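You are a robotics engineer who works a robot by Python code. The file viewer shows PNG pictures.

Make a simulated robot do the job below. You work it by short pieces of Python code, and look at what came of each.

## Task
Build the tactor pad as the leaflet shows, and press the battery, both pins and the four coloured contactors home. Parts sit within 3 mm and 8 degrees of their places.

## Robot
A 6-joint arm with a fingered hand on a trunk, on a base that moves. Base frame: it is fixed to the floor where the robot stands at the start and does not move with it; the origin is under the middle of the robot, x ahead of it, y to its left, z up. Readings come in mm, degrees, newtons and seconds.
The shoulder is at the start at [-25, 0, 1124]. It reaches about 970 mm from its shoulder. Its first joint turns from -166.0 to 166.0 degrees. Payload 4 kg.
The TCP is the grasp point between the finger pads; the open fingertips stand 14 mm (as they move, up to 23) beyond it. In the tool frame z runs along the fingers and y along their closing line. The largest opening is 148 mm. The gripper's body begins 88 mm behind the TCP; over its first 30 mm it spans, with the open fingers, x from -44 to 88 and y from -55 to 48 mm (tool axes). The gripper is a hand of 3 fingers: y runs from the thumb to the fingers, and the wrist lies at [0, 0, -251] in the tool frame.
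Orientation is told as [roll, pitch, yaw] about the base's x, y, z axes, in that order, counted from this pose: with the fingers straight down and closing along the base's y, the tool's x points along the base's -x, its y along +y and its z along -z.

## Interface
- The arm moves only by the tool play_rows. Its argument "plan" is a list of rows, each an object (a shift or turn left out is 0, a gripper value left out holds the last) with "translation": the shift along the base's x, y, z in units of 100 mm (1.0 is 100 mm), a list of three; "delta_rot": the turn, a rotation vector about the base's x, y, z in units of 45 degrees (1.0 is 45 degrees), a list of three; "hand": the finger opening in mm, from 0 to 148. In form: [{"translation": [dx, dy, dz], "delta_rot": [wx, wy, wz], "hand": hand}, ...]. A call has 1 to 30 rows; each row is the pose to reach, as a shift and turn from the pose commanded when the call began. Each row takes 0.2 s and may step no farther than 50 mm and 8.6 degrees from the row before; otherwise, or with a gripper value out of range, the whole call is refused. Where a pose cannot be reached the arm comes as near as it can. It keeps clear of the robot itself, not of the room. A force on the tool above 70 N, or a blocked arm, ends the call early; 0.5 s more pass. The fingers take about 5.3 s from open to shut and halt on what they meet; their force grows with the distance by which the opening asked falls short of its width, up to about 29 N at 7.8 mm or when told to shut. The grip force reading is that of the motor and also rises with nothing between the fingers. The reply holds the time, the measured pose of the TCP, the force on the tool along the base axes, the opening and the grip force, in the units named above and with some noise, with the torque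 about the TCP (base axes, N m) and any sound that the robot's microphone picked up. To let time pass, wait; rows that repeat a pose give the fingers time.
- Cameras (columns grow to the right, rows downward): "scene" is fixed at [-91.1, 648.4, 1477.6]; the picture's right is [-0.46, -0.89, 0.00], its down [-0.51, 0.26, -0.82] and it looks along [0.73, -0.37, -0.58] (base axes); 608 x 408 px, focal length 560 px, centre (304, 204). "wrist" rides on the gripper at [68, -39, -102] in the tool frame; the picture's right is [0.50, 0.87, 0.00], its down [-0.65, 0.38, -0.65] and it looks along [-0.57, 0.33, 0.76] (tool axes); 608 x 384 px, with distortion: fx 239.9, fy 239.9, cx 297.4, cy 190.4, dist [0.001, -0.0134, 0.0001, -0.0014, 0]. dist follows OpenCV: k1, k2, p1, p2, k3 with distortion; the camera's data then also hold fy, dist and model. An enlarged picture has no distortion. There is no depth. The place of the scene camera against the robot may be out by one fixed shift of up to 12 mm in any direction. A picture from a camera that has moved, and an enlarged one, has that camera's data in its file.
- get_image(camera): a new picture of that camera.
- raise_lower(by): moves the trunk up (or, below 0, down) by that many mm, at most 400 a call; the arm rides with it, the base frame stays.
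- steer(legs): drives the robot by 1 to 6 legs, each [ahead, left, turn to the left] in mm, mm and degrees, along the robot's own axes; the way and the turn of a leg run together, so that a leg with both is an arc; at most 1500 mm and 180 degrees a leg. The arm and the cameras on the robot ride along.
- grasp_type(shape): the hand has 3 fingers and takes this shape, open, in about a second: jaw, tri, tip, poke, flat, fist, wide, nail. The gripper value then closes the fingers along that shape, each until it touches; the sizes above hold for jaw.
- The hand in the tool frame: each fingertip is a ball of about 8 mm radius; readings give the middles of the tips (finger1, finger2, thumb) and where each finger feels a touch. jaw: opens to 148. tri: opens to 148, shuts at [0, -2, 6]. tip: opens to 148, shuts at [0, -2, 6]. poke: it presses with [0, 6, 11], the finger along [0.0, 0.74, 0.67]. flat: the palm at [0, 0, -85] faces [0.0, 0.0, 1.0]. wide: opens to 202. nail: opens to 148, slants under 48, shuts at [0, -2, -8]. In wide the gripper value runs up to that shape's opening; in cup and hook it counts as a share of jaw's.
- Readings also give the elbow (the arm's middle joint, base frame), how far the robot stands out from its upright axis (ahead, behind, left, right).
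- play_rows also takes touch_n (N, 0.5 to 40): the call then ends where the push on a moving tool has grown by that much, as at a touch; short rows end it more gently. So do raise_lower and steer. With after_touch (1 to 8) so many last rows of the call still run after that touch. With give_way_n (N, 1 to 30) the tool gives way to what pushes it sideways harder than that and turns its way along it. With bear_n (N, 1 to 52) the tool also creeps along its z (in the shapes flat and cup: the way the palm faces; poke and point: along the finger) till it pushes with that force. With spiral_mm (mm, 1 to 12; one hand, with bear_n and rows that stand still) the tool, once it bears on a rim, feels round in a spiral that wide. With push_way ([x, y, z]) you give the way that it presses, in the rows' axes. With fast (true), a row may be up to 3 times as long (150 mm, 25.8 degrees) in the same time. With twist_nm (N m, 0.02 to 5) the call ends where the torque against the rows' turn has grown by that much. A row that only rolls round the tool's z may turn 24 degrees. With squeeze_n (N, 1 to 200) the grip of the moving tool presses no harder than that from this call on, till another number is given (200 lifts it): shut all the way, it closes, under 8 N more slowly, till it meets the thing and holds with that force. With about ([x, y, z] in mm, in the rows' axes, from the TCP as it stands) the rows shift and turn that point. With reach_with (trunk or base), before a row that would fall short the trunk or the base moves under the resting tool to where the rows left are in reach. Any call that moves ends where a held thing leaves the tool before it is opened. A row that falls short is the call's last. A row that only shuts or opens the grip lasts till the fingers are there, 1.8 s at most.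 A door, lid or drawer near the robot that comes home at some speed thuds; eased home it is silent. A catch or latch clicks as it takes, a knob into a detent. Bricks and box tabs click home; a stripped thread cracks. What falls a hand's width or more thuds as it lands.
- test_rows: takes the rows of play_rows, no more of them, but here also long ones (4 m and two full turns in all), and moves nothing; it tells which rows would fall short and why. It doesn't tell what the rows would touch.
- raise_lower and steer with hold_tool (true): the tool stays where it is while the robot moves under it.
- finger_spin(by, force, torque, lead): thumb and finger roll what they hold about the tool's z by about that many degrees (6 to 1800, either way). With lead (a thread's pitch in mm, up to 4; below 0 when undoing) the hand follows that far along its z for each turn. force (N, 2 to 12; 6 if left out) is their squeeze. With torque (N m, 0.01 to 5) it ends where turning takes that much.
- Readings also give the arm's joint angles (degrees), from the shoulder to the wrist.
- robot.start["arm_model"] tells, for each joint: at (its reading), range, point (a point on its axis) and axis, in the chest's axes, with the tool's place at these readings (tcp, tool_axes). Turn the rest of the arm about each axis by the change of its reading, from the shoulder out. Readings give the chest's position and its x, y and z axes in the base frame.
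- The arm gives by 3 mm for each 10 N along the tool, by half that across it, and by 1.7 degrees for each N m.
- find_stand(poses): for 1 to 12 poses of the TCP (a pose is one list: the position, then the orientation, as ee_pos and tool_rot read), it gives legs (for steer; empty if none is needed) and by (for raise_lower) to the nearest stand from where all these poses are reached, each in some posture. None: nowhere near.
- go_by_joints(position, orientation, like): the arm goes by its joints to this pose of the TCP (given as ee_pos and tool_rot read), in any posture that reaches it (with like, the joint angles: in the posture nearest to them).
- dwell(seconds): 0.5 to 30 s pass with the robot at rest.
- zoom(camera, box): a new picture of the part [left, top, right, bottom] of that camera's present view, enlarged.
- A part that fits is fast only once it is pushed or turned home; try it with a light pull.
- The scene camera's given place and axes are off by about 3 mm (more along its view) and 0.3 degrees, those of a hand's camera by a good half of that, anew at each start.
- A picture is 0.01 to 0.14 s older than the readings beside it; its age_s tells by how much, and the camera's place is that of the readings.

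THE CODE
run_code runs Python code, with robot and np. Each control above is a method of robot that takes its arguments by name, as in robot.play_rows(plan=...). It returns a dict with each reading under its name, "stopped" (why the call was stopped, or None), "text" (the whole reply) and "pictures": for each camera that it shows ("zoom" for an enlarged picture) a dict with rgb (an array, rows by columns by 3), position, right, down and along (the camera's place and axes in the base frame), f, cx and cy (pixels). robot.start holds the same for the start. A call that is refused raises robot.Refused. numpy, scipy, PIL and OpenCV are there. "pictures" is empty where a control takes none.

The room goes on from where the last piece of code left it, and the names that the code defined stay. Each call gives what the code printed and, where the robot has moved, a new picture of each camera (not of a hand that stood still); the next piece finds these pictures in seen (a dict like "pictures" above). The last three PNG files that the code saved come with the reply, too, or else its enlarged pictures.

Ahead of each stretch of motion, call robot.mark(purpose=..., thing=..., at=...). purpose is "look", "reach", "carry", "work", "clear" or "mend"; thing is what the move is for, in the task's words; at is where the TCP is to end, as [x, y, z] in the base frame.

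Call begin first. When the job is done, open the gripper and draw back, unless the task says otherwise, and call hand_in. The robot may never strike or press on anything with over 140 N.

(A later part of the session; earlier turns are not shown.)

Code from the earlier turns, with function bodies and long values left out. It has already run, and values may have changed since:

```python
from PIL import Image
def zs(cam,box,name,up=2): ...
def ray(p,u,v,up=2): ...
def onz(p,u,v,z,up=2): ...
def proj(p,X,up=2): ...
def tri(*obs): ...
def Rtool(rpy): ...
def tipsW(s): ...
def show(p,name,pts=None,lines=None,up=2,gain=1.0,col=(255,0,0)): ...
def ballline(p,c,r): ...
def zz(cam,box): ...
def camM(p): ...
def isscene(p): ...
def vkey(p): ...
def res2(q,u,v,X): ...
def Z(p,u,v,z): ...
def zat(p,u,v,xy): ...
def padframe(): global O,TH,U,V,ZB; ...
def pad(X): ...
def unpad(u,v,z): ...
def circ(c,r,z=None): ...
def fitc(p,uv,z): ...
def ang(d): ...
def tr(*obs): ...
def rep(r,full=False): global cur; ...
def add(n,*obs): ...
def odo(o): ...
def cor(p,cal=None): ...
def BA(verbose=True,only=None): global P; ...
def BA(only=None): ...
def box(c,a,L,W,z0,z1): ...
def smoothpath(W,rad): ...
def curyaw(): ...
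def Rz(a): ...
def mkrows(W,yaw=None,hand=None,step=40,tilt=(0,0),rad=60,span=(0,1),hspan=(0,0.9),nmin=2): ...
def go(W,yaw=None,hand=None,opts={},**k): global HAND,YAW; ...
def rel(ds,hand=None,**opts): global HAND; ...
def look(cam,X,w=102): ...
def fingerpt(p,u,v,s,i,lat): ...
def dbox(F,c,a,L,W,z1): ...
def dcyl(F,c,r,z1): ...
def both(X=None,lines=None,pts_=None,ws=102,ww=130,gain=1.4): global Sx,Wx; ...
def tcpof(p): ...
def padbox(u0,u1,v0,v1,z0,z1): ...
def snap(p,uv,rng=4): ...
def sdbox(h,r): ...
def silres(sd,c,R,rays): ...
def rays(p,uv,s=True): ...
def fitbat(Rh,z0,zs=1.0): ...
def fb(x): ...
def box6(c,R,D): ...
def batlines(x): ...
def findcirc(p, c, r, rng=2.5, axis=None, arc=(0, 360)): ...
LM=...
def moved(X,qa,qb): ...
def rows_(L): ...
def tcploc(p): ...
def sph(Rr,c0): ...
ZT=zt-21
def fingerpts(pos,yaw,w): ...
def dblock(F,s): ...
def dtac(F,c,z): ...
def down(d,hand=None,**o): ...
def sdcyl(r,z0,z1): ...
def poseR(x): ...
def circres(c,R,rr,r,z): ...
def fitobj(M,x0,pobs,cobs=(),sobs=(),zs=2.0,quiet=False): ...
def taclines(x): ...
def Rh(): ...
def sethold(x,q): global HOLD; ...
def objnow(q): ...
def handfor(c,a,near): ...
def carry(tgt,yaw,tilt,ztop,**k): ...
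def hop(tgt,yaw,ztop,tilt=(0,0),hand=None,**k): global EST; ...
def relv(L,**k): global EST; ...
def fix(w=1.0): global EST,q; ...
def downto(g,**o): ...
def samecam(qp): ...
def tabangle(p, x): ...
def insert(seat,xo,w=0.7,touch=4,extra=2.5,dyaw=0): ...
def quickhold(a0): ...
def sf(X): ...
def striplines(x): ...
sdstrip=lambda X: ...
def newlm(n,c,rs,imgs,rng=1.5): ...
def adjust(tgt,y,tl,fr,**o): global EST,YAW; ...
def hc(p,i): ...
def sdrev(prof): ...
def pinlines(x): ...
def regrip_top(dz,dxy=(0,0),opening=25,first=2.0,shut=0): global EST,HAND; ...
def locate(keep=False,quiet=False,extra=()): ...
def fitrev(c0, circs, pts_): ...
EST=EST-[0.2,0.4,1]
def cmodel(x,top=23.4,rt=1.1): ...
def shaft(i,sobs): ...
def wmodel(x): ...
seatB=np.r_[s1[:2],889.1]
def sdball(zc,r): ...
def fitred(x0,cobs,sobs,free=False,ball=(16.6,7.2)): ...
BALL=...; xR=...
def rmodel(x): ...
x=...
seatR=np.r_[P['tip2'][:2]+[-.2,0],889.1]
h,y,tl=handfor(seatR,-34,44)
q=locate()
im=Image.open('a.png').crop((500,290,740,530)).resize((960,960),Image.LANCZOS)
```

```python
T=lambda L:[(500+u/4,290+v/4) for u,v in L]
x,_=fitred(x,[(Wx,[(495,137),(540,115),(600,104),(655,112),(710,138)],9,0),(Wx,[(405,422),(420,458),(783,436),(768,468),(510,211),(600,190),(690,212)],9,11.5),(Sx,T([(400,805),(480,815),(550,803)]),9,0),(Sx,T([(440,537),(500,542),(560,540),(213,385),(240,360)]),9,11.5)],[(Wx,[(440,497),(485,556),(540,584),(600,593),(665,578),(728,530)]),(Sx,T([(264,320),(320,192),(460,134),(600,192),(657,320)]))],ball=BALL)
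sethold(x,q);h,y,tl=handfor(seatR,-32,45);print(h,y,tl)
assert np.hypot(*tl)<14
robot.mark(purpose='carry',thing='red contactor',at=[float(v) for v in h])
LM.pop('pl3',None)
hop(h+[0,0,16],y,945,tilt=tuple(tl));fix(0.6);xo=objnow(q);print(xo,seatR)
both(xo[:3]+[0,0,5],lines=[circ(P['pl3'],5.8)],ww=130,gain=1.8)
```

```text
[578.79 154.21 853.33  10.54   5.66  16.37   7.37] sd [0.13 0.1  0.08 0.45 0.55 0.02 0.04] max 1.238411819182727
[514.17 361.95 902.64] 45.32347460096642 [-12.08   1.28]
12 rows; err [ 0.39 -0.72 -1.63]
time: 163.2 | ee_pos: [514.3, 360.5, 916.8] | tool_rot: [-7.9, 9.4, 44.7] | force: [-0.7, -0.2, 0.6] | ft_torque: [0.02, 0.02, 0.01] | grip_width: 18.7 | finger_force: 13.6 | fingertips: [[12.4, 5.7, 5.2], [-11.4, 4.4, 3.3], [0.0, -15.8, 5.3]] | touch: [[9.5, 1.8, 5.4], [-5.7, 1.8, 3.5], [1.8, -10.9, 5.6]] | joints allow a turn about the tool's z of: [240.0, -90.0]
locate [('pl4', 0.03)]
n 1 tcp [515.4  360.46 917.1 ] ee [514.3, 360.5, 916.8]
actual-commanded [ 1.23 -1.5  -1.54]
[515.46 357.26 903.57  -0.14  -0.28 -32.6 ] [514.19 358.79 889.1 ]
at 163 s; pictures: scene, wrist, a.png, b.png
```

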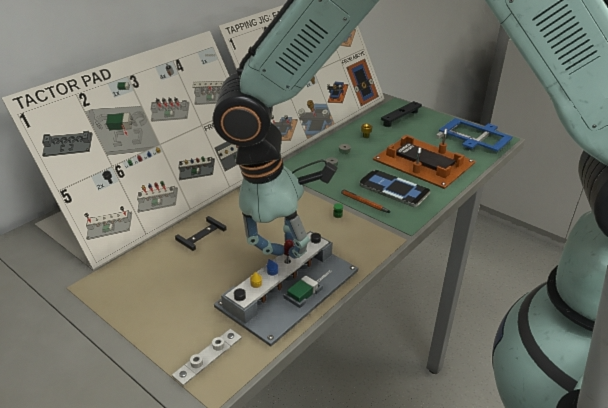

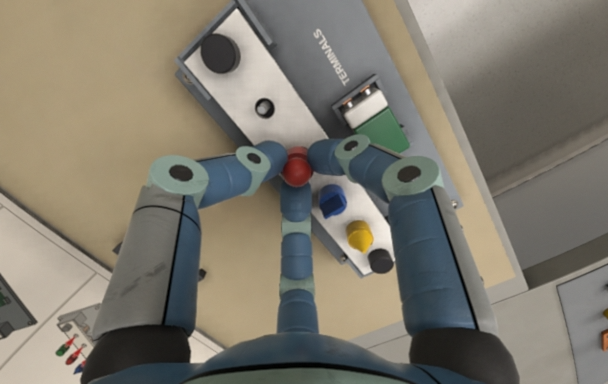

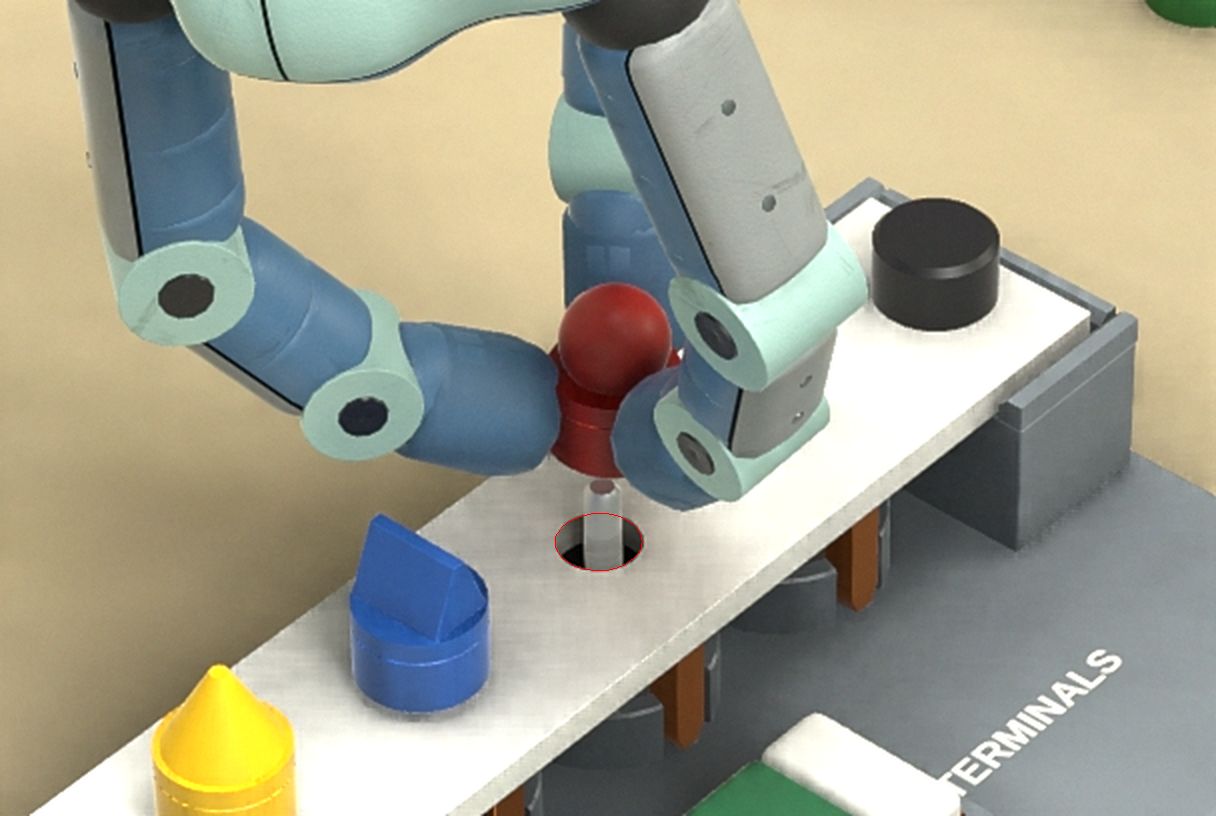

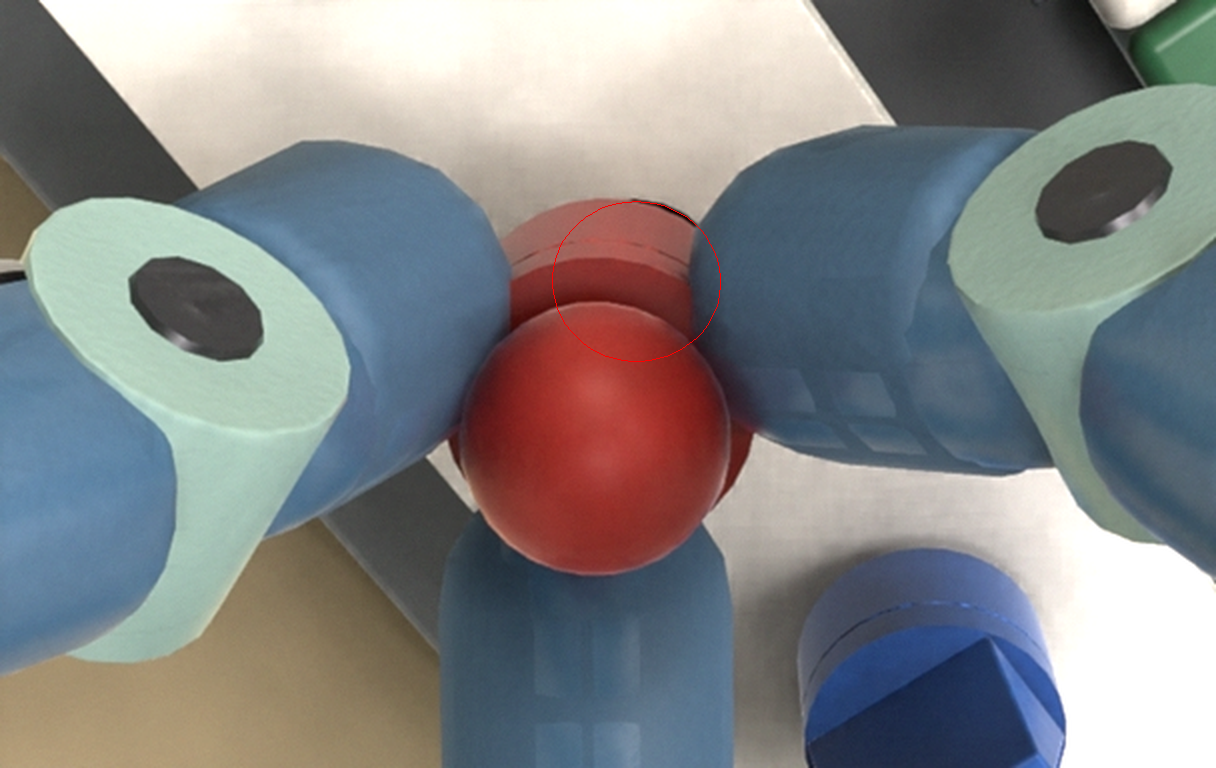

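```python
xo2,_=fitred(xo,[(Wx,[(515,229),(555,206),(600,198),(620,199)],9,0),(Wx,[(450,450),(459,472),(749,452),(735,484),(530,273),(600,257),(670,275)],9,11.5),(Sx,[(560,461),(580,473),(600,477),(615,477)],9,0),(Sx,[(565,398),(585,406),(605,408),(554,349)],9,11.5)],[(Wx,[(478,505),(510,546),(550,567),(600,575),(650,562),(700,523)]),(Sx,[(559,335),(575,298),(615,282),(655,298),(670,325)])],ball=BALL)
for p,n in ((Sx,'a.png'),(Wx,'b.png')): show(cor(p),n,lines=rmodel(xo2)[:2]+wmodel(np.r_[seatB,0,0,TH])+[circ(P['tip2'],1.75)],gain=1.9)
```

```text
[515.43 356.43 903.67   1.56  -0.13  16.37   7.32] sd [0.15 0.08 0.07 0.38 0.66 0.02 0.05] max 0.6355832601246975
at 163 s; pictures: a.png, b.png
```

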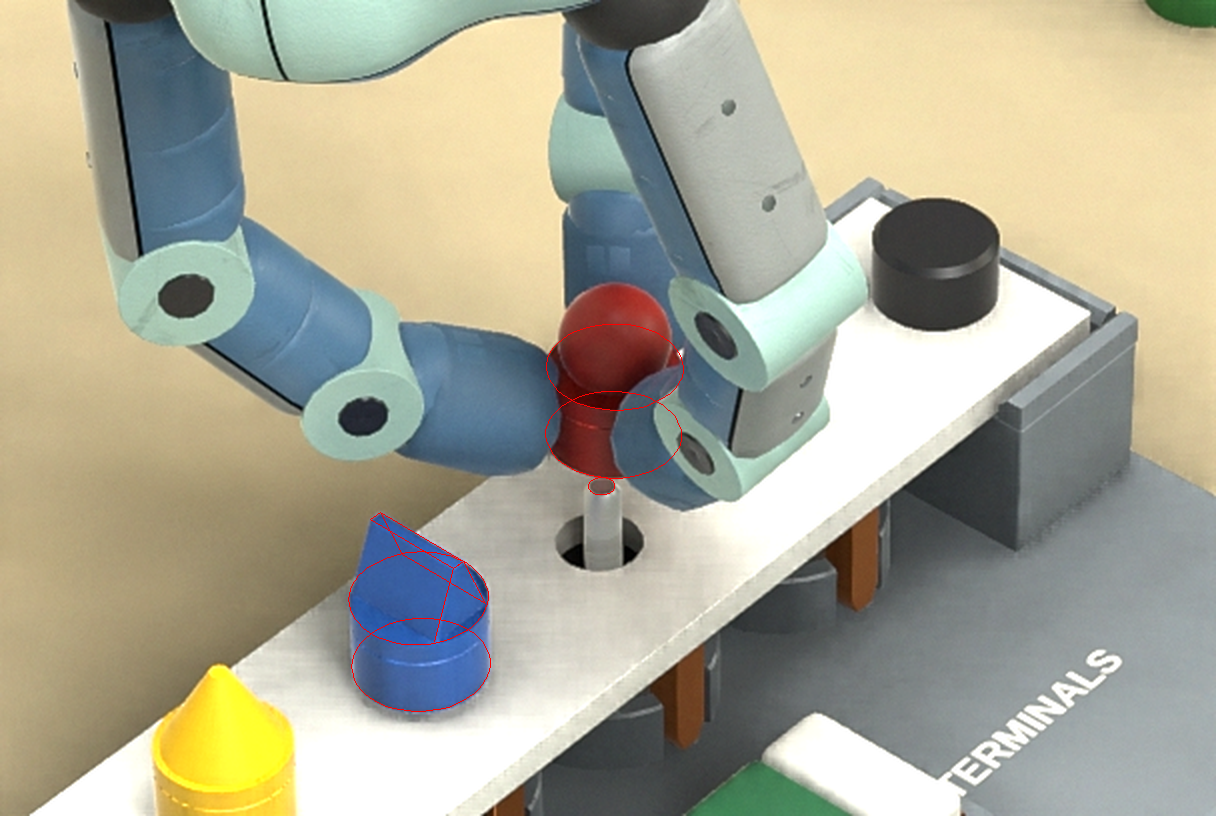

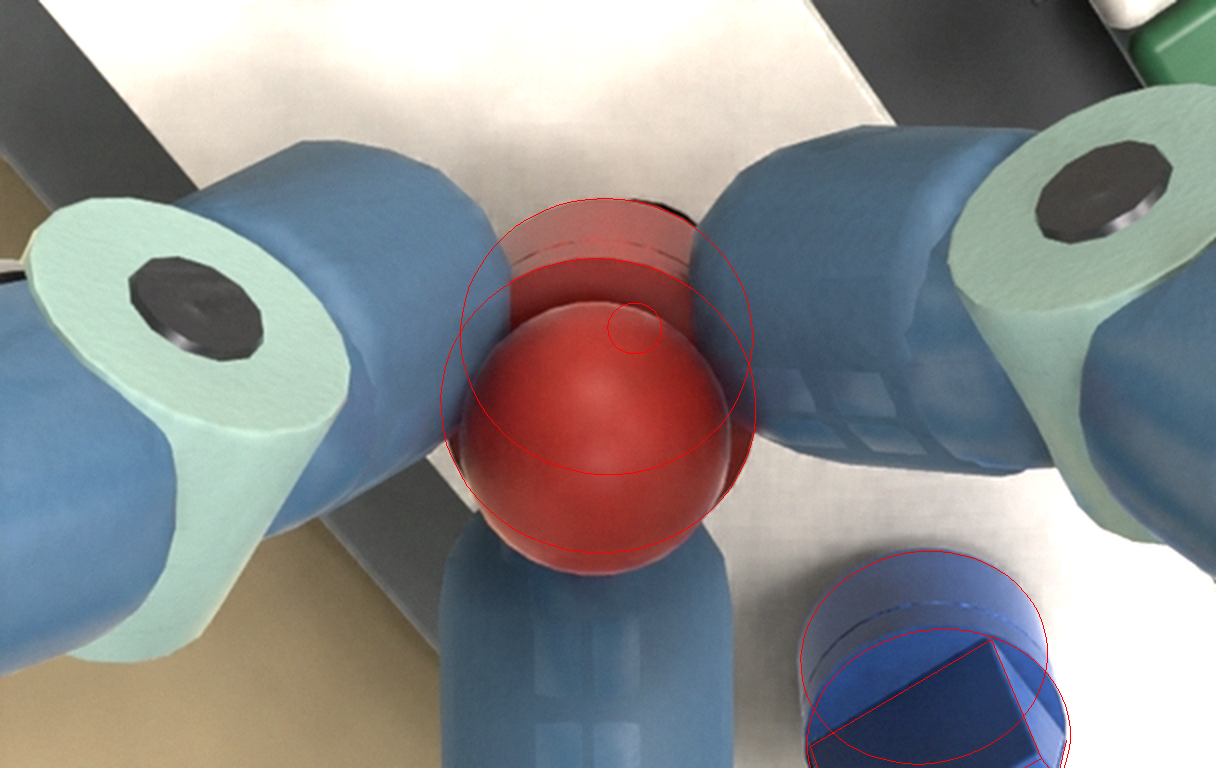

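```python
xo2[5]=xo[5];sethold(xo2,q);d=seatR-xo2[:3]
r=relv([[d[0]*.6,d[1]*.6,-2],[d[0]*.9,d[1]*.9,-4.8]],touch_n=4);fix(0.6);xo=objnow(q);print(xo,seatR)
both(xo[:3]+[0,0,5],lines=rmodel(xo)[:2]+[circ(P['pl3'],5.8)]+wmodel(np.r_[seatB,0,0,TH]),ww=130,gain=1.8)
```

```text
time: 163.9 | ee_pos: [512.0, 362.8, 914.5] | tool_rot: [-7.8, 9.4, 44.6] | force: [0.1, 0.6, 0.3] | ft_torque: [0.01, -0.01, 0.0] | grip_width: 18.7 | finger_force: 14.0 | fingertips: [[12.4, 5.7, 5.2], [-11.4, 4.4, 3.3], [0.0, -15.8, 5.3]] | touch: [[9.1, 1.8, 4.4], [-5.8, 2.0, 3.9], [0.8, -11.2, 5.7]] | joints allow a turn about the tool's z of: [240.0, -90.0]
locate [('pl4', 0.03)]
n 1 tcp [514.24 362.56 914.87] ee [512.0, 362.8, 914.5]
actual-commanded [ 0.45 -0.62  1.95]
[514.24 358.55 901.43   1.63  -0.07 -32.7 ] [514.19 358.79 889.1 ]
at 164 s; pictures: scene, wrist, a.png, b.png
```

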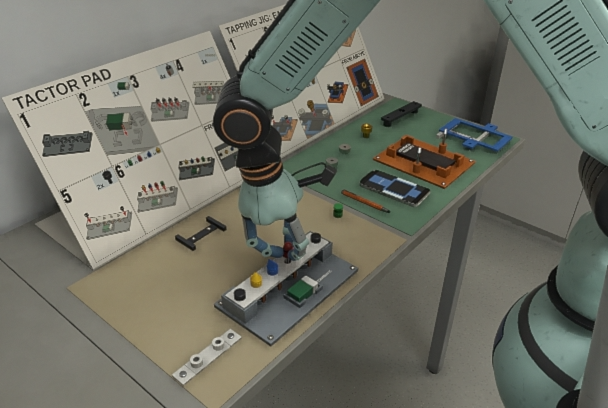

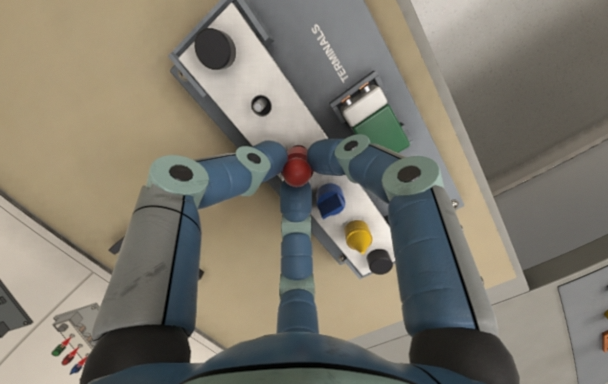

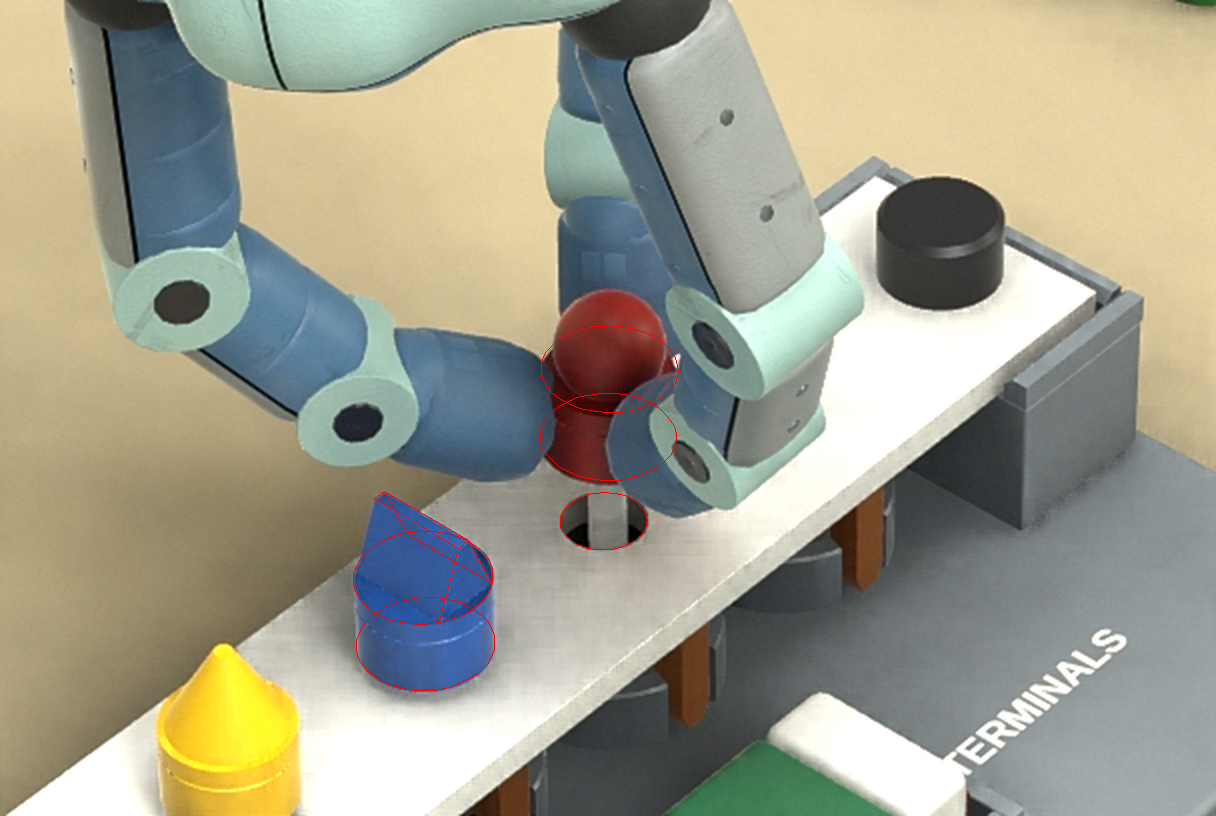

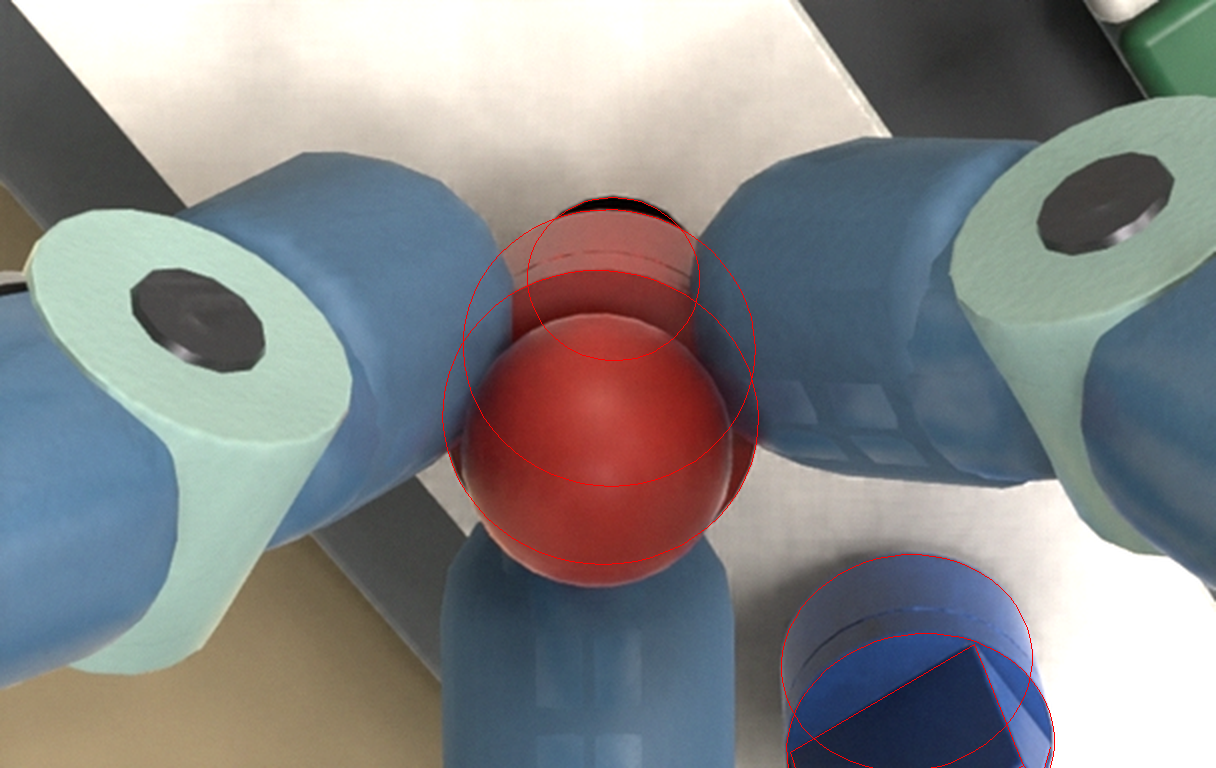

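```python
robot.mark(purpose='work',thing='red contactor',at=[float(v) for v in h])
r=rel([[0.1,-0.1,-d] for d in np.linspace(2,17.5,8)],touch_n=12);fix(1.0)
both(seatR+[0,0,12],lines=rmodel(np.r_[seatR,0,0,0])[:2]+wmodel(np.r_[seatB,0,0,TH]),ww=130,gain=1.8)
```

```text
time: 166.3 | ee_pos: [513.5, 364.3, 901.1] | tool_rot: [-7.9, 9.3, 44.6] | force: [0.6, -0.3, 4.5] | ft_torque: [-0.04, -0.05, -0.01] | grip_width: 19.0 | finger_force: 20.3 | fingertips: [[13.6, 4.9, 4.4], [-9.7, 3.7, 2.9], [0.1, -14.8, 4.5]] | touch: [[10.0, 2.0, 4.5], [-4.9, 1.8, 3.1], [0.9, -11.1, 4.9]] | joints allow a turn about the tool's z of: [240.0, -90.0] | heard: snap | stopped in row 8: the force on the tool changed by as much as was asked; the commanded pose now lies on the row's line, as far along as the tool got
locate [('scFL', 0.06), ('pl4', 0.08)]
n 2 tcp [514.45 362.73 902.06] ee [513.5, 364.3, 901.1]
actual-commanded [  0.39  -0.08 -12.03]
at 166 s; pictures: scene, wrist, a.png, b.png
```

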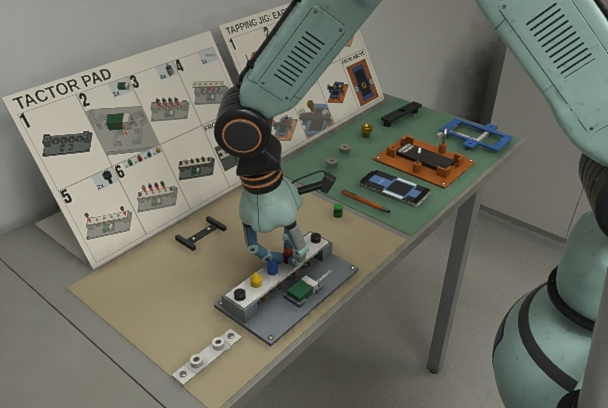

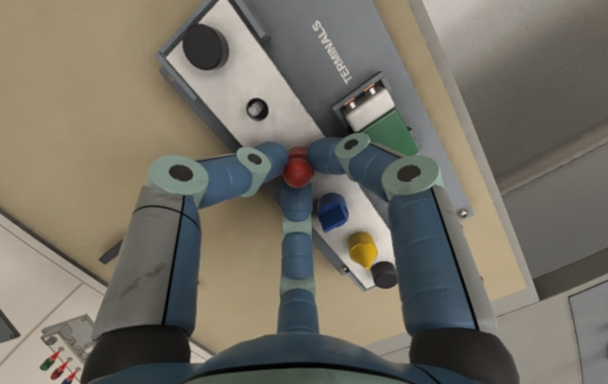

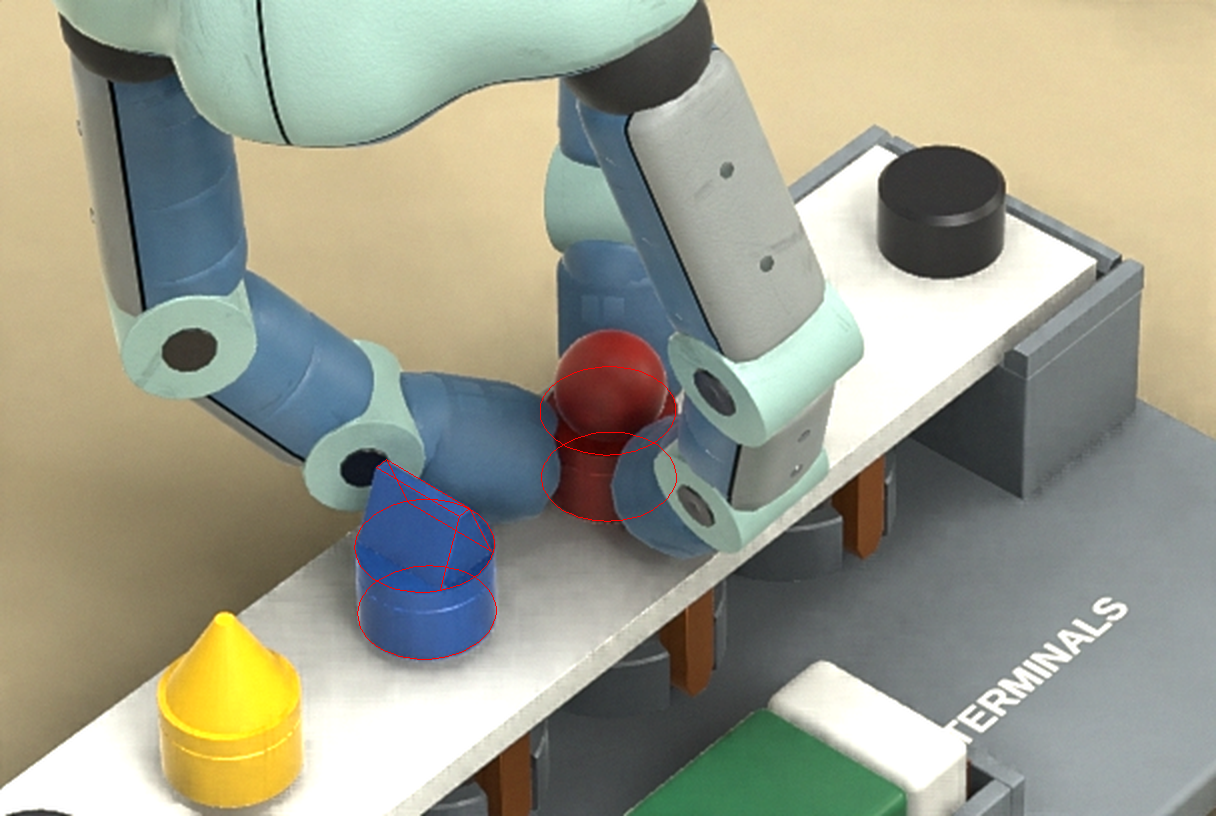

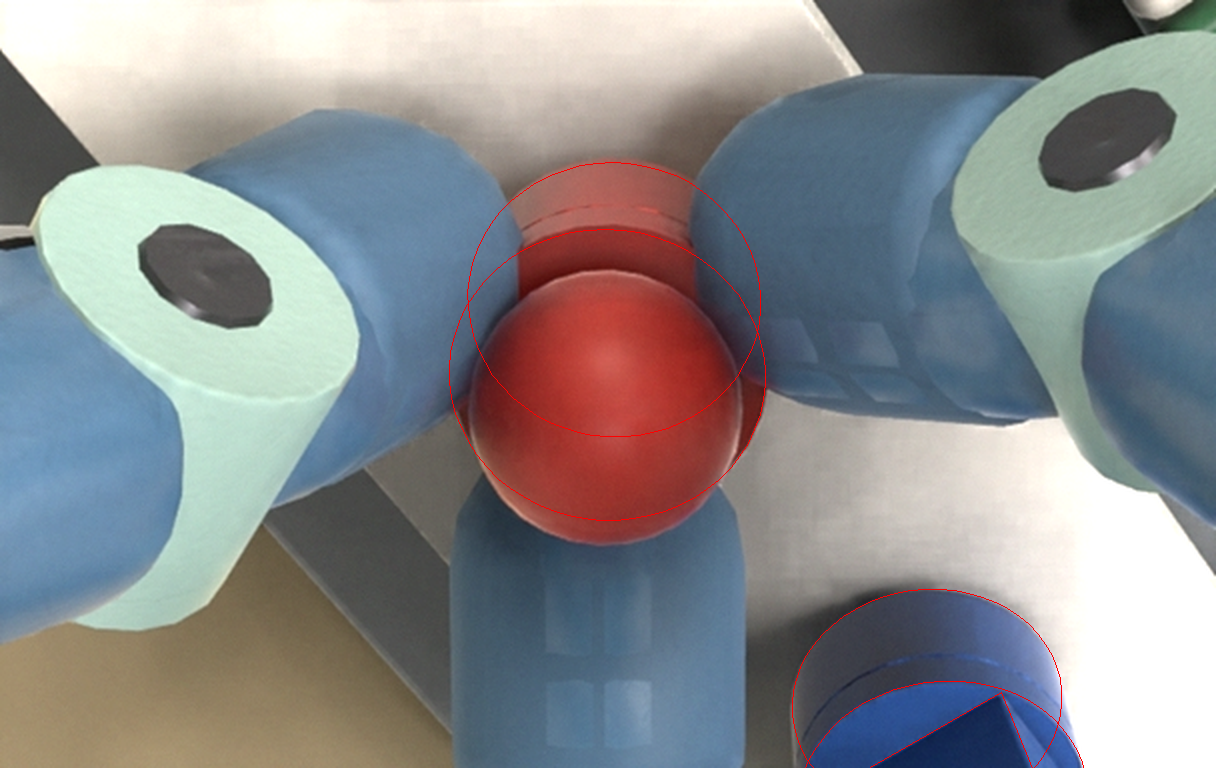

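```python
r=rel([[0,0,d] for d in (1.8,3.0,3.9,4.5)],touch_n=2.5);fix(1.0)
both(seatR+[0,0,12],lines=rmodel(np.r_[seatR,0,0,0])[:2]+wmodel(np.r_[seatB,0,0,TH]),ww=130,gain=1.8)
```

```text
time: 167.4 | ee_pos: [511.0, 365.4, 902.9] | tool_rot: [-7.8, 9.3, 44.7] | force: [1.0, 0.0, 0.6] | ft_torque: [-0.03, 0.0, 0.0] | grip_width: 18.3 | finger_force: 17.1 | fingertips: [[13.7, 6.2, 5.1], [-9.7, 3.7, 2.9], [0.1, -14.8, 4.5]] | touch: [[9.2, 3.3, 5.6], [-5.9, 2.9, 3.8], [2.1, -10.9, 5.3]] | joints allow a turn about the tool's z of: [240.0, -90.0] | stopped in row 3: the force on the tool changed by as much as was asked; the commanded pose now lies on the row's line, as far along as the tool got
locate [('scFL', 0.04), ('pl4', 0.06)]
n 2 tcp [513.84 362.84 902.93] ee [511.0, 365.4, 902.9]
actual-commanded [-0.62  0.1   0.87]
at 167 s; pictures: scene, wrist, a.png, b.png
```

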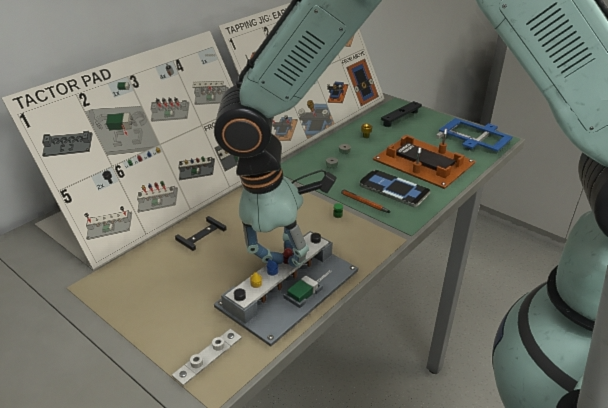

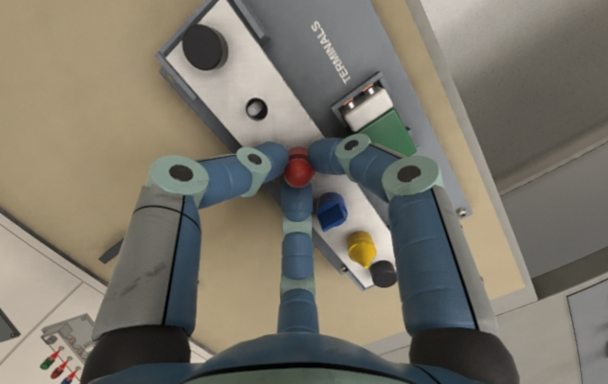

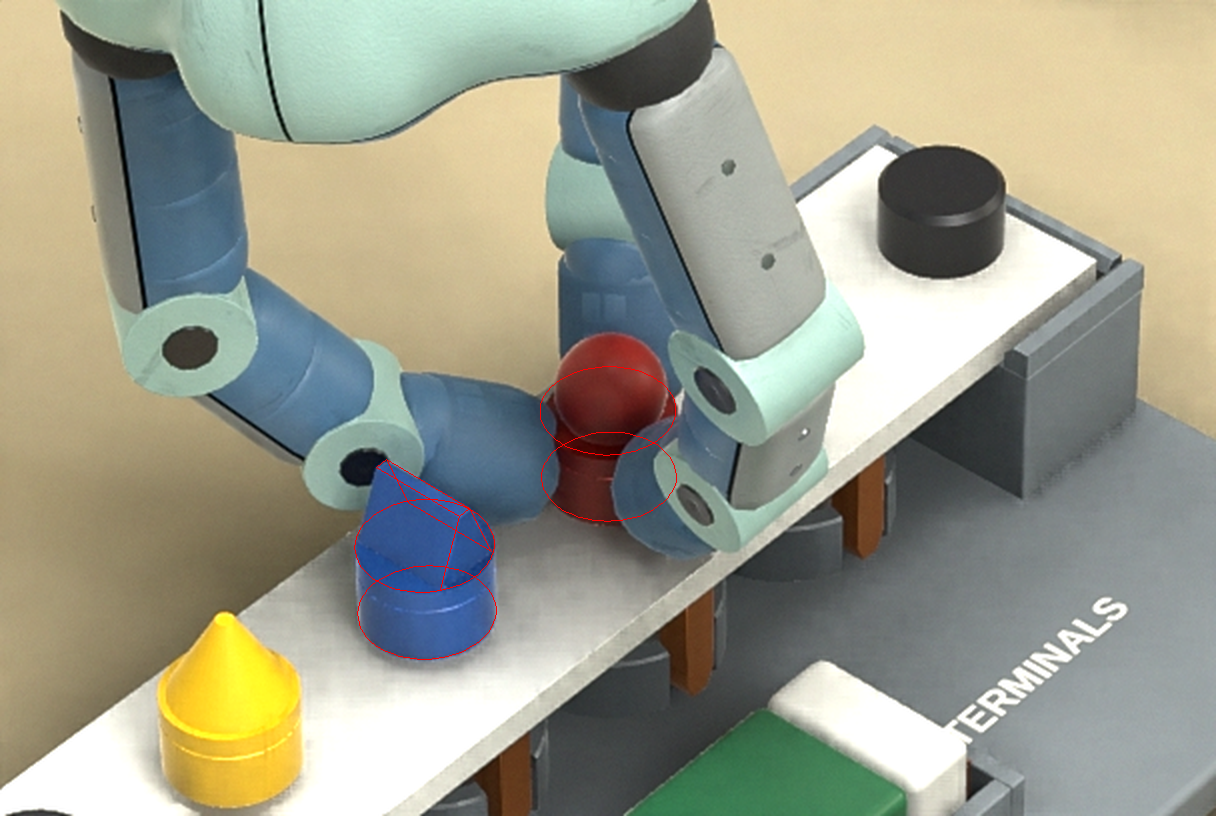

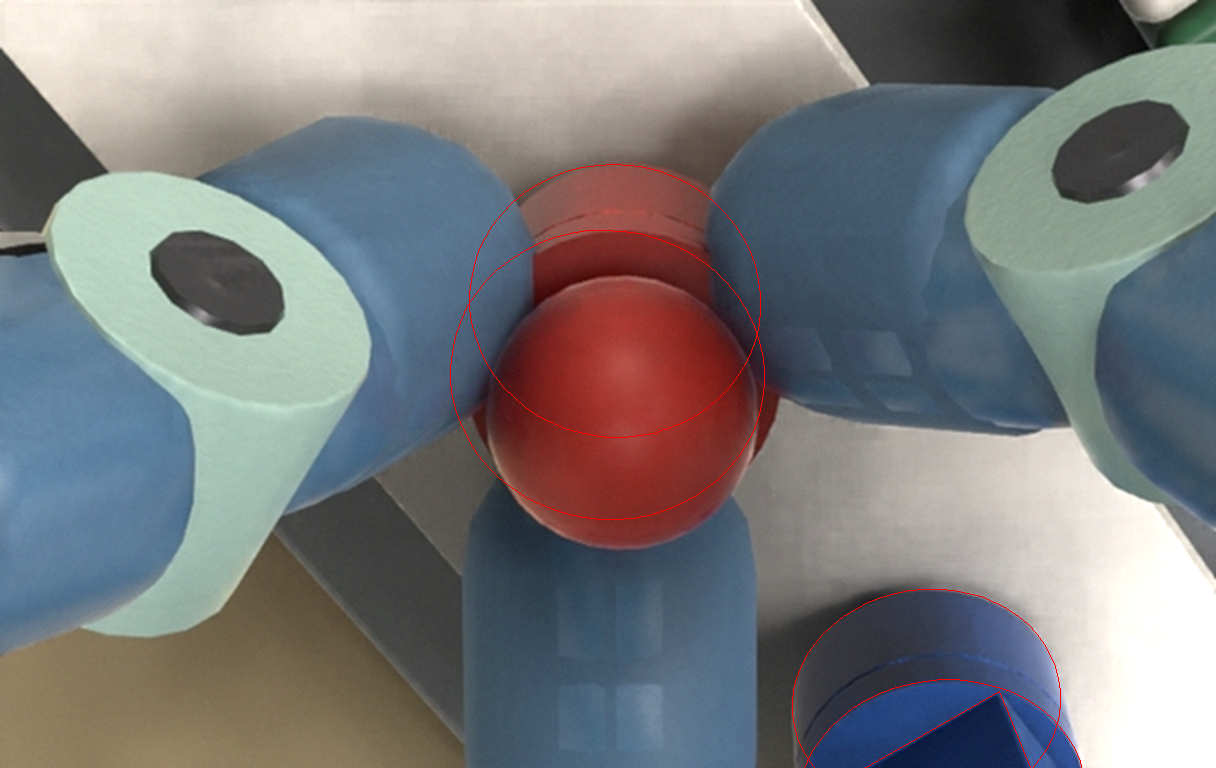

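```python
r=rel([[0.3,0,d] for d in (0.9,1.6,2.2,2.7)],touch_n=2.6);fix(1.0)
both(seatR+[0,0,12],lines=rmodel(np.r_[seatR,0,0,0])[:2]+wmodel(np.r_[seatB,0,0,TH]),ww=130,gain=1.8)
```

```text
time: 168.6 | ee_pos: [512.2, 362.1, 903.1] | tool_rot: [-7.8, 9.3, 44.7] | force: [1.4, 0.3, -0.3] | ft_torque: [0.05, 0.02, -0.03] | grip_width: 18.0 | finger_force: 19.6 | fingertips: [[12.6, 5.6, 4.1], [-9.8, 4.7, 2.8], [0.1, -14.8, 4.5]] | touch: [[10.2, 3.4, 4.9], [-5.9, 2.5, 4.2], [0.9, -9.8, 4.5]] | joints allow a turn about the tool's z of: [240.0, -90.0] | stopped in row 3: the force on the tool changed by as much as was asked; the commanded pose now lies on the row's line, as far along as the tool got
locate [('scFL', 0.07), ('pl4', 0.1)]
n 2 tcp [514.22 361.9  903.46] ee [512.2, 362.1, 903.1]
actual-commanded [ 0.38 -0.93  0.53]
at 169 s; pictures: scene, wrist, a.png, b.png
```

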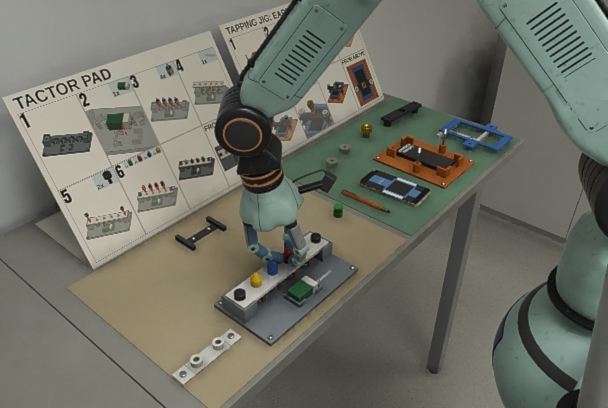

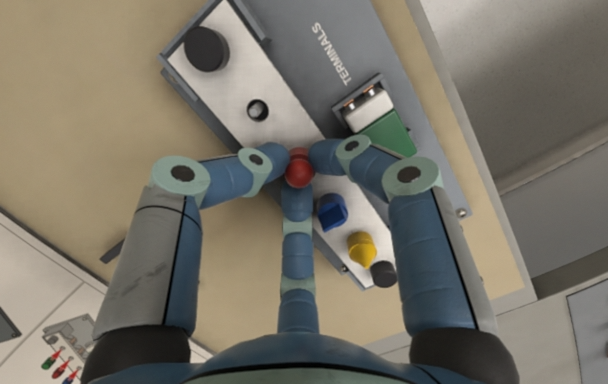

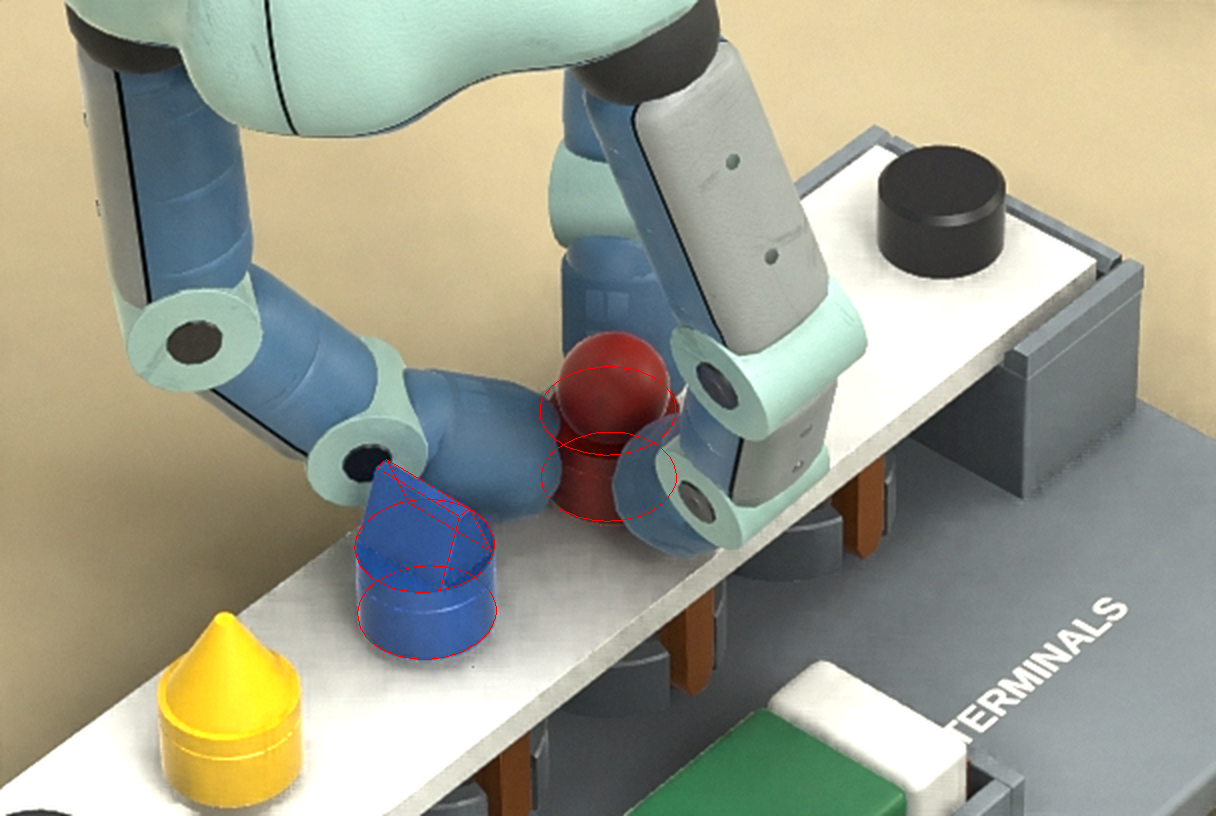

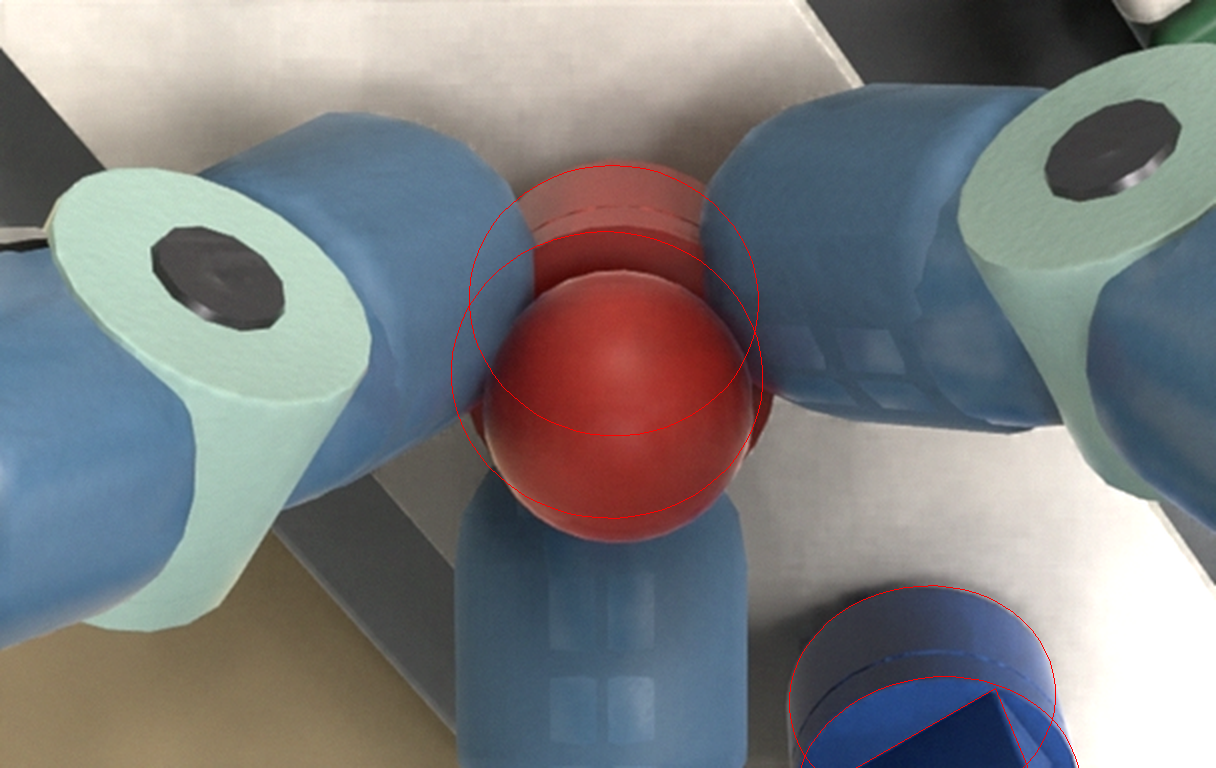

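```python
robot.mark(purpose='clear',thing='red contactor',at=[float(v) for v in EST+[0,0,35]])
rel([[0,0,0]],hand=29)
cG2=np.array([624.6,200.5,ZT]);gG=np.r_[cG2[:2]-Rz(47).apply([-.2,-.7,0])[:2],867.2]
robot.mark(purpose='reach',thing='green contactor',at=[float(v) for v in gG])
hop(gG+[0,0,27],47,952,hand=31,hspan=(0.3,0.7),span=(0.27,0.9),rad=22);fix(0.6)
def gmodel(x): return cmodel(x,21.5,9)
both(cG2+[0,0,12],lines=gmodel(np.r_[cG2,0,0,0]),ww=150,gain=1.6)
```

```text
time: 169.9 | ee_pos: [511.9, 362.6, 903.7] | tool_rot: [-7.8, 9.3, 44.6] | force: [0.1, 0.0, 1.9] | mean force: [0.63, 0.03, 0.29] | ft_torque: [0.0, -0.02, 0.01] | grip_width: 27.6 | finger_force: 0.0 | fingertips: [[18.2, 9.5, 5.0], [-16.2, 9.1, 3.9], [-0.1, -21.9, 5.9]] | touch: [-, [-12.2, 11.6, 13.1], -] | joints allow a turn about the tool's z of: [240.0, -90.0]
12 rows; err [ 1.09  0.58 -0.44]
time: 172.8 | ee_pos: [623.0, 202.4, 894.0] | tool_rot: [-0.1, 0.2, 47.1] | force: [1.0, 0.3, -0.3] | ft_torque: [-0.01, 0.01, 0.01] | grip_width: 30.1 | finger_force: 0.0 | fingertips: [[20.1, 11.3, 6.3], [-19.9, 11.8, 5.2], [0.2, -23.4, 6.0]] | joints allow a turn about the tool's z of: [290.0, -50.0]
locate [('scFR', 0.04), ('gtop', 0.04)]
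n 2 tcp [623.73 201.29 894.27] ee [623.0, 202.4, 894.0]
actual-commanded [-0.49  0.17  0.07]
at 173 s; pictures: scene, wrist, a.png, b.png
```

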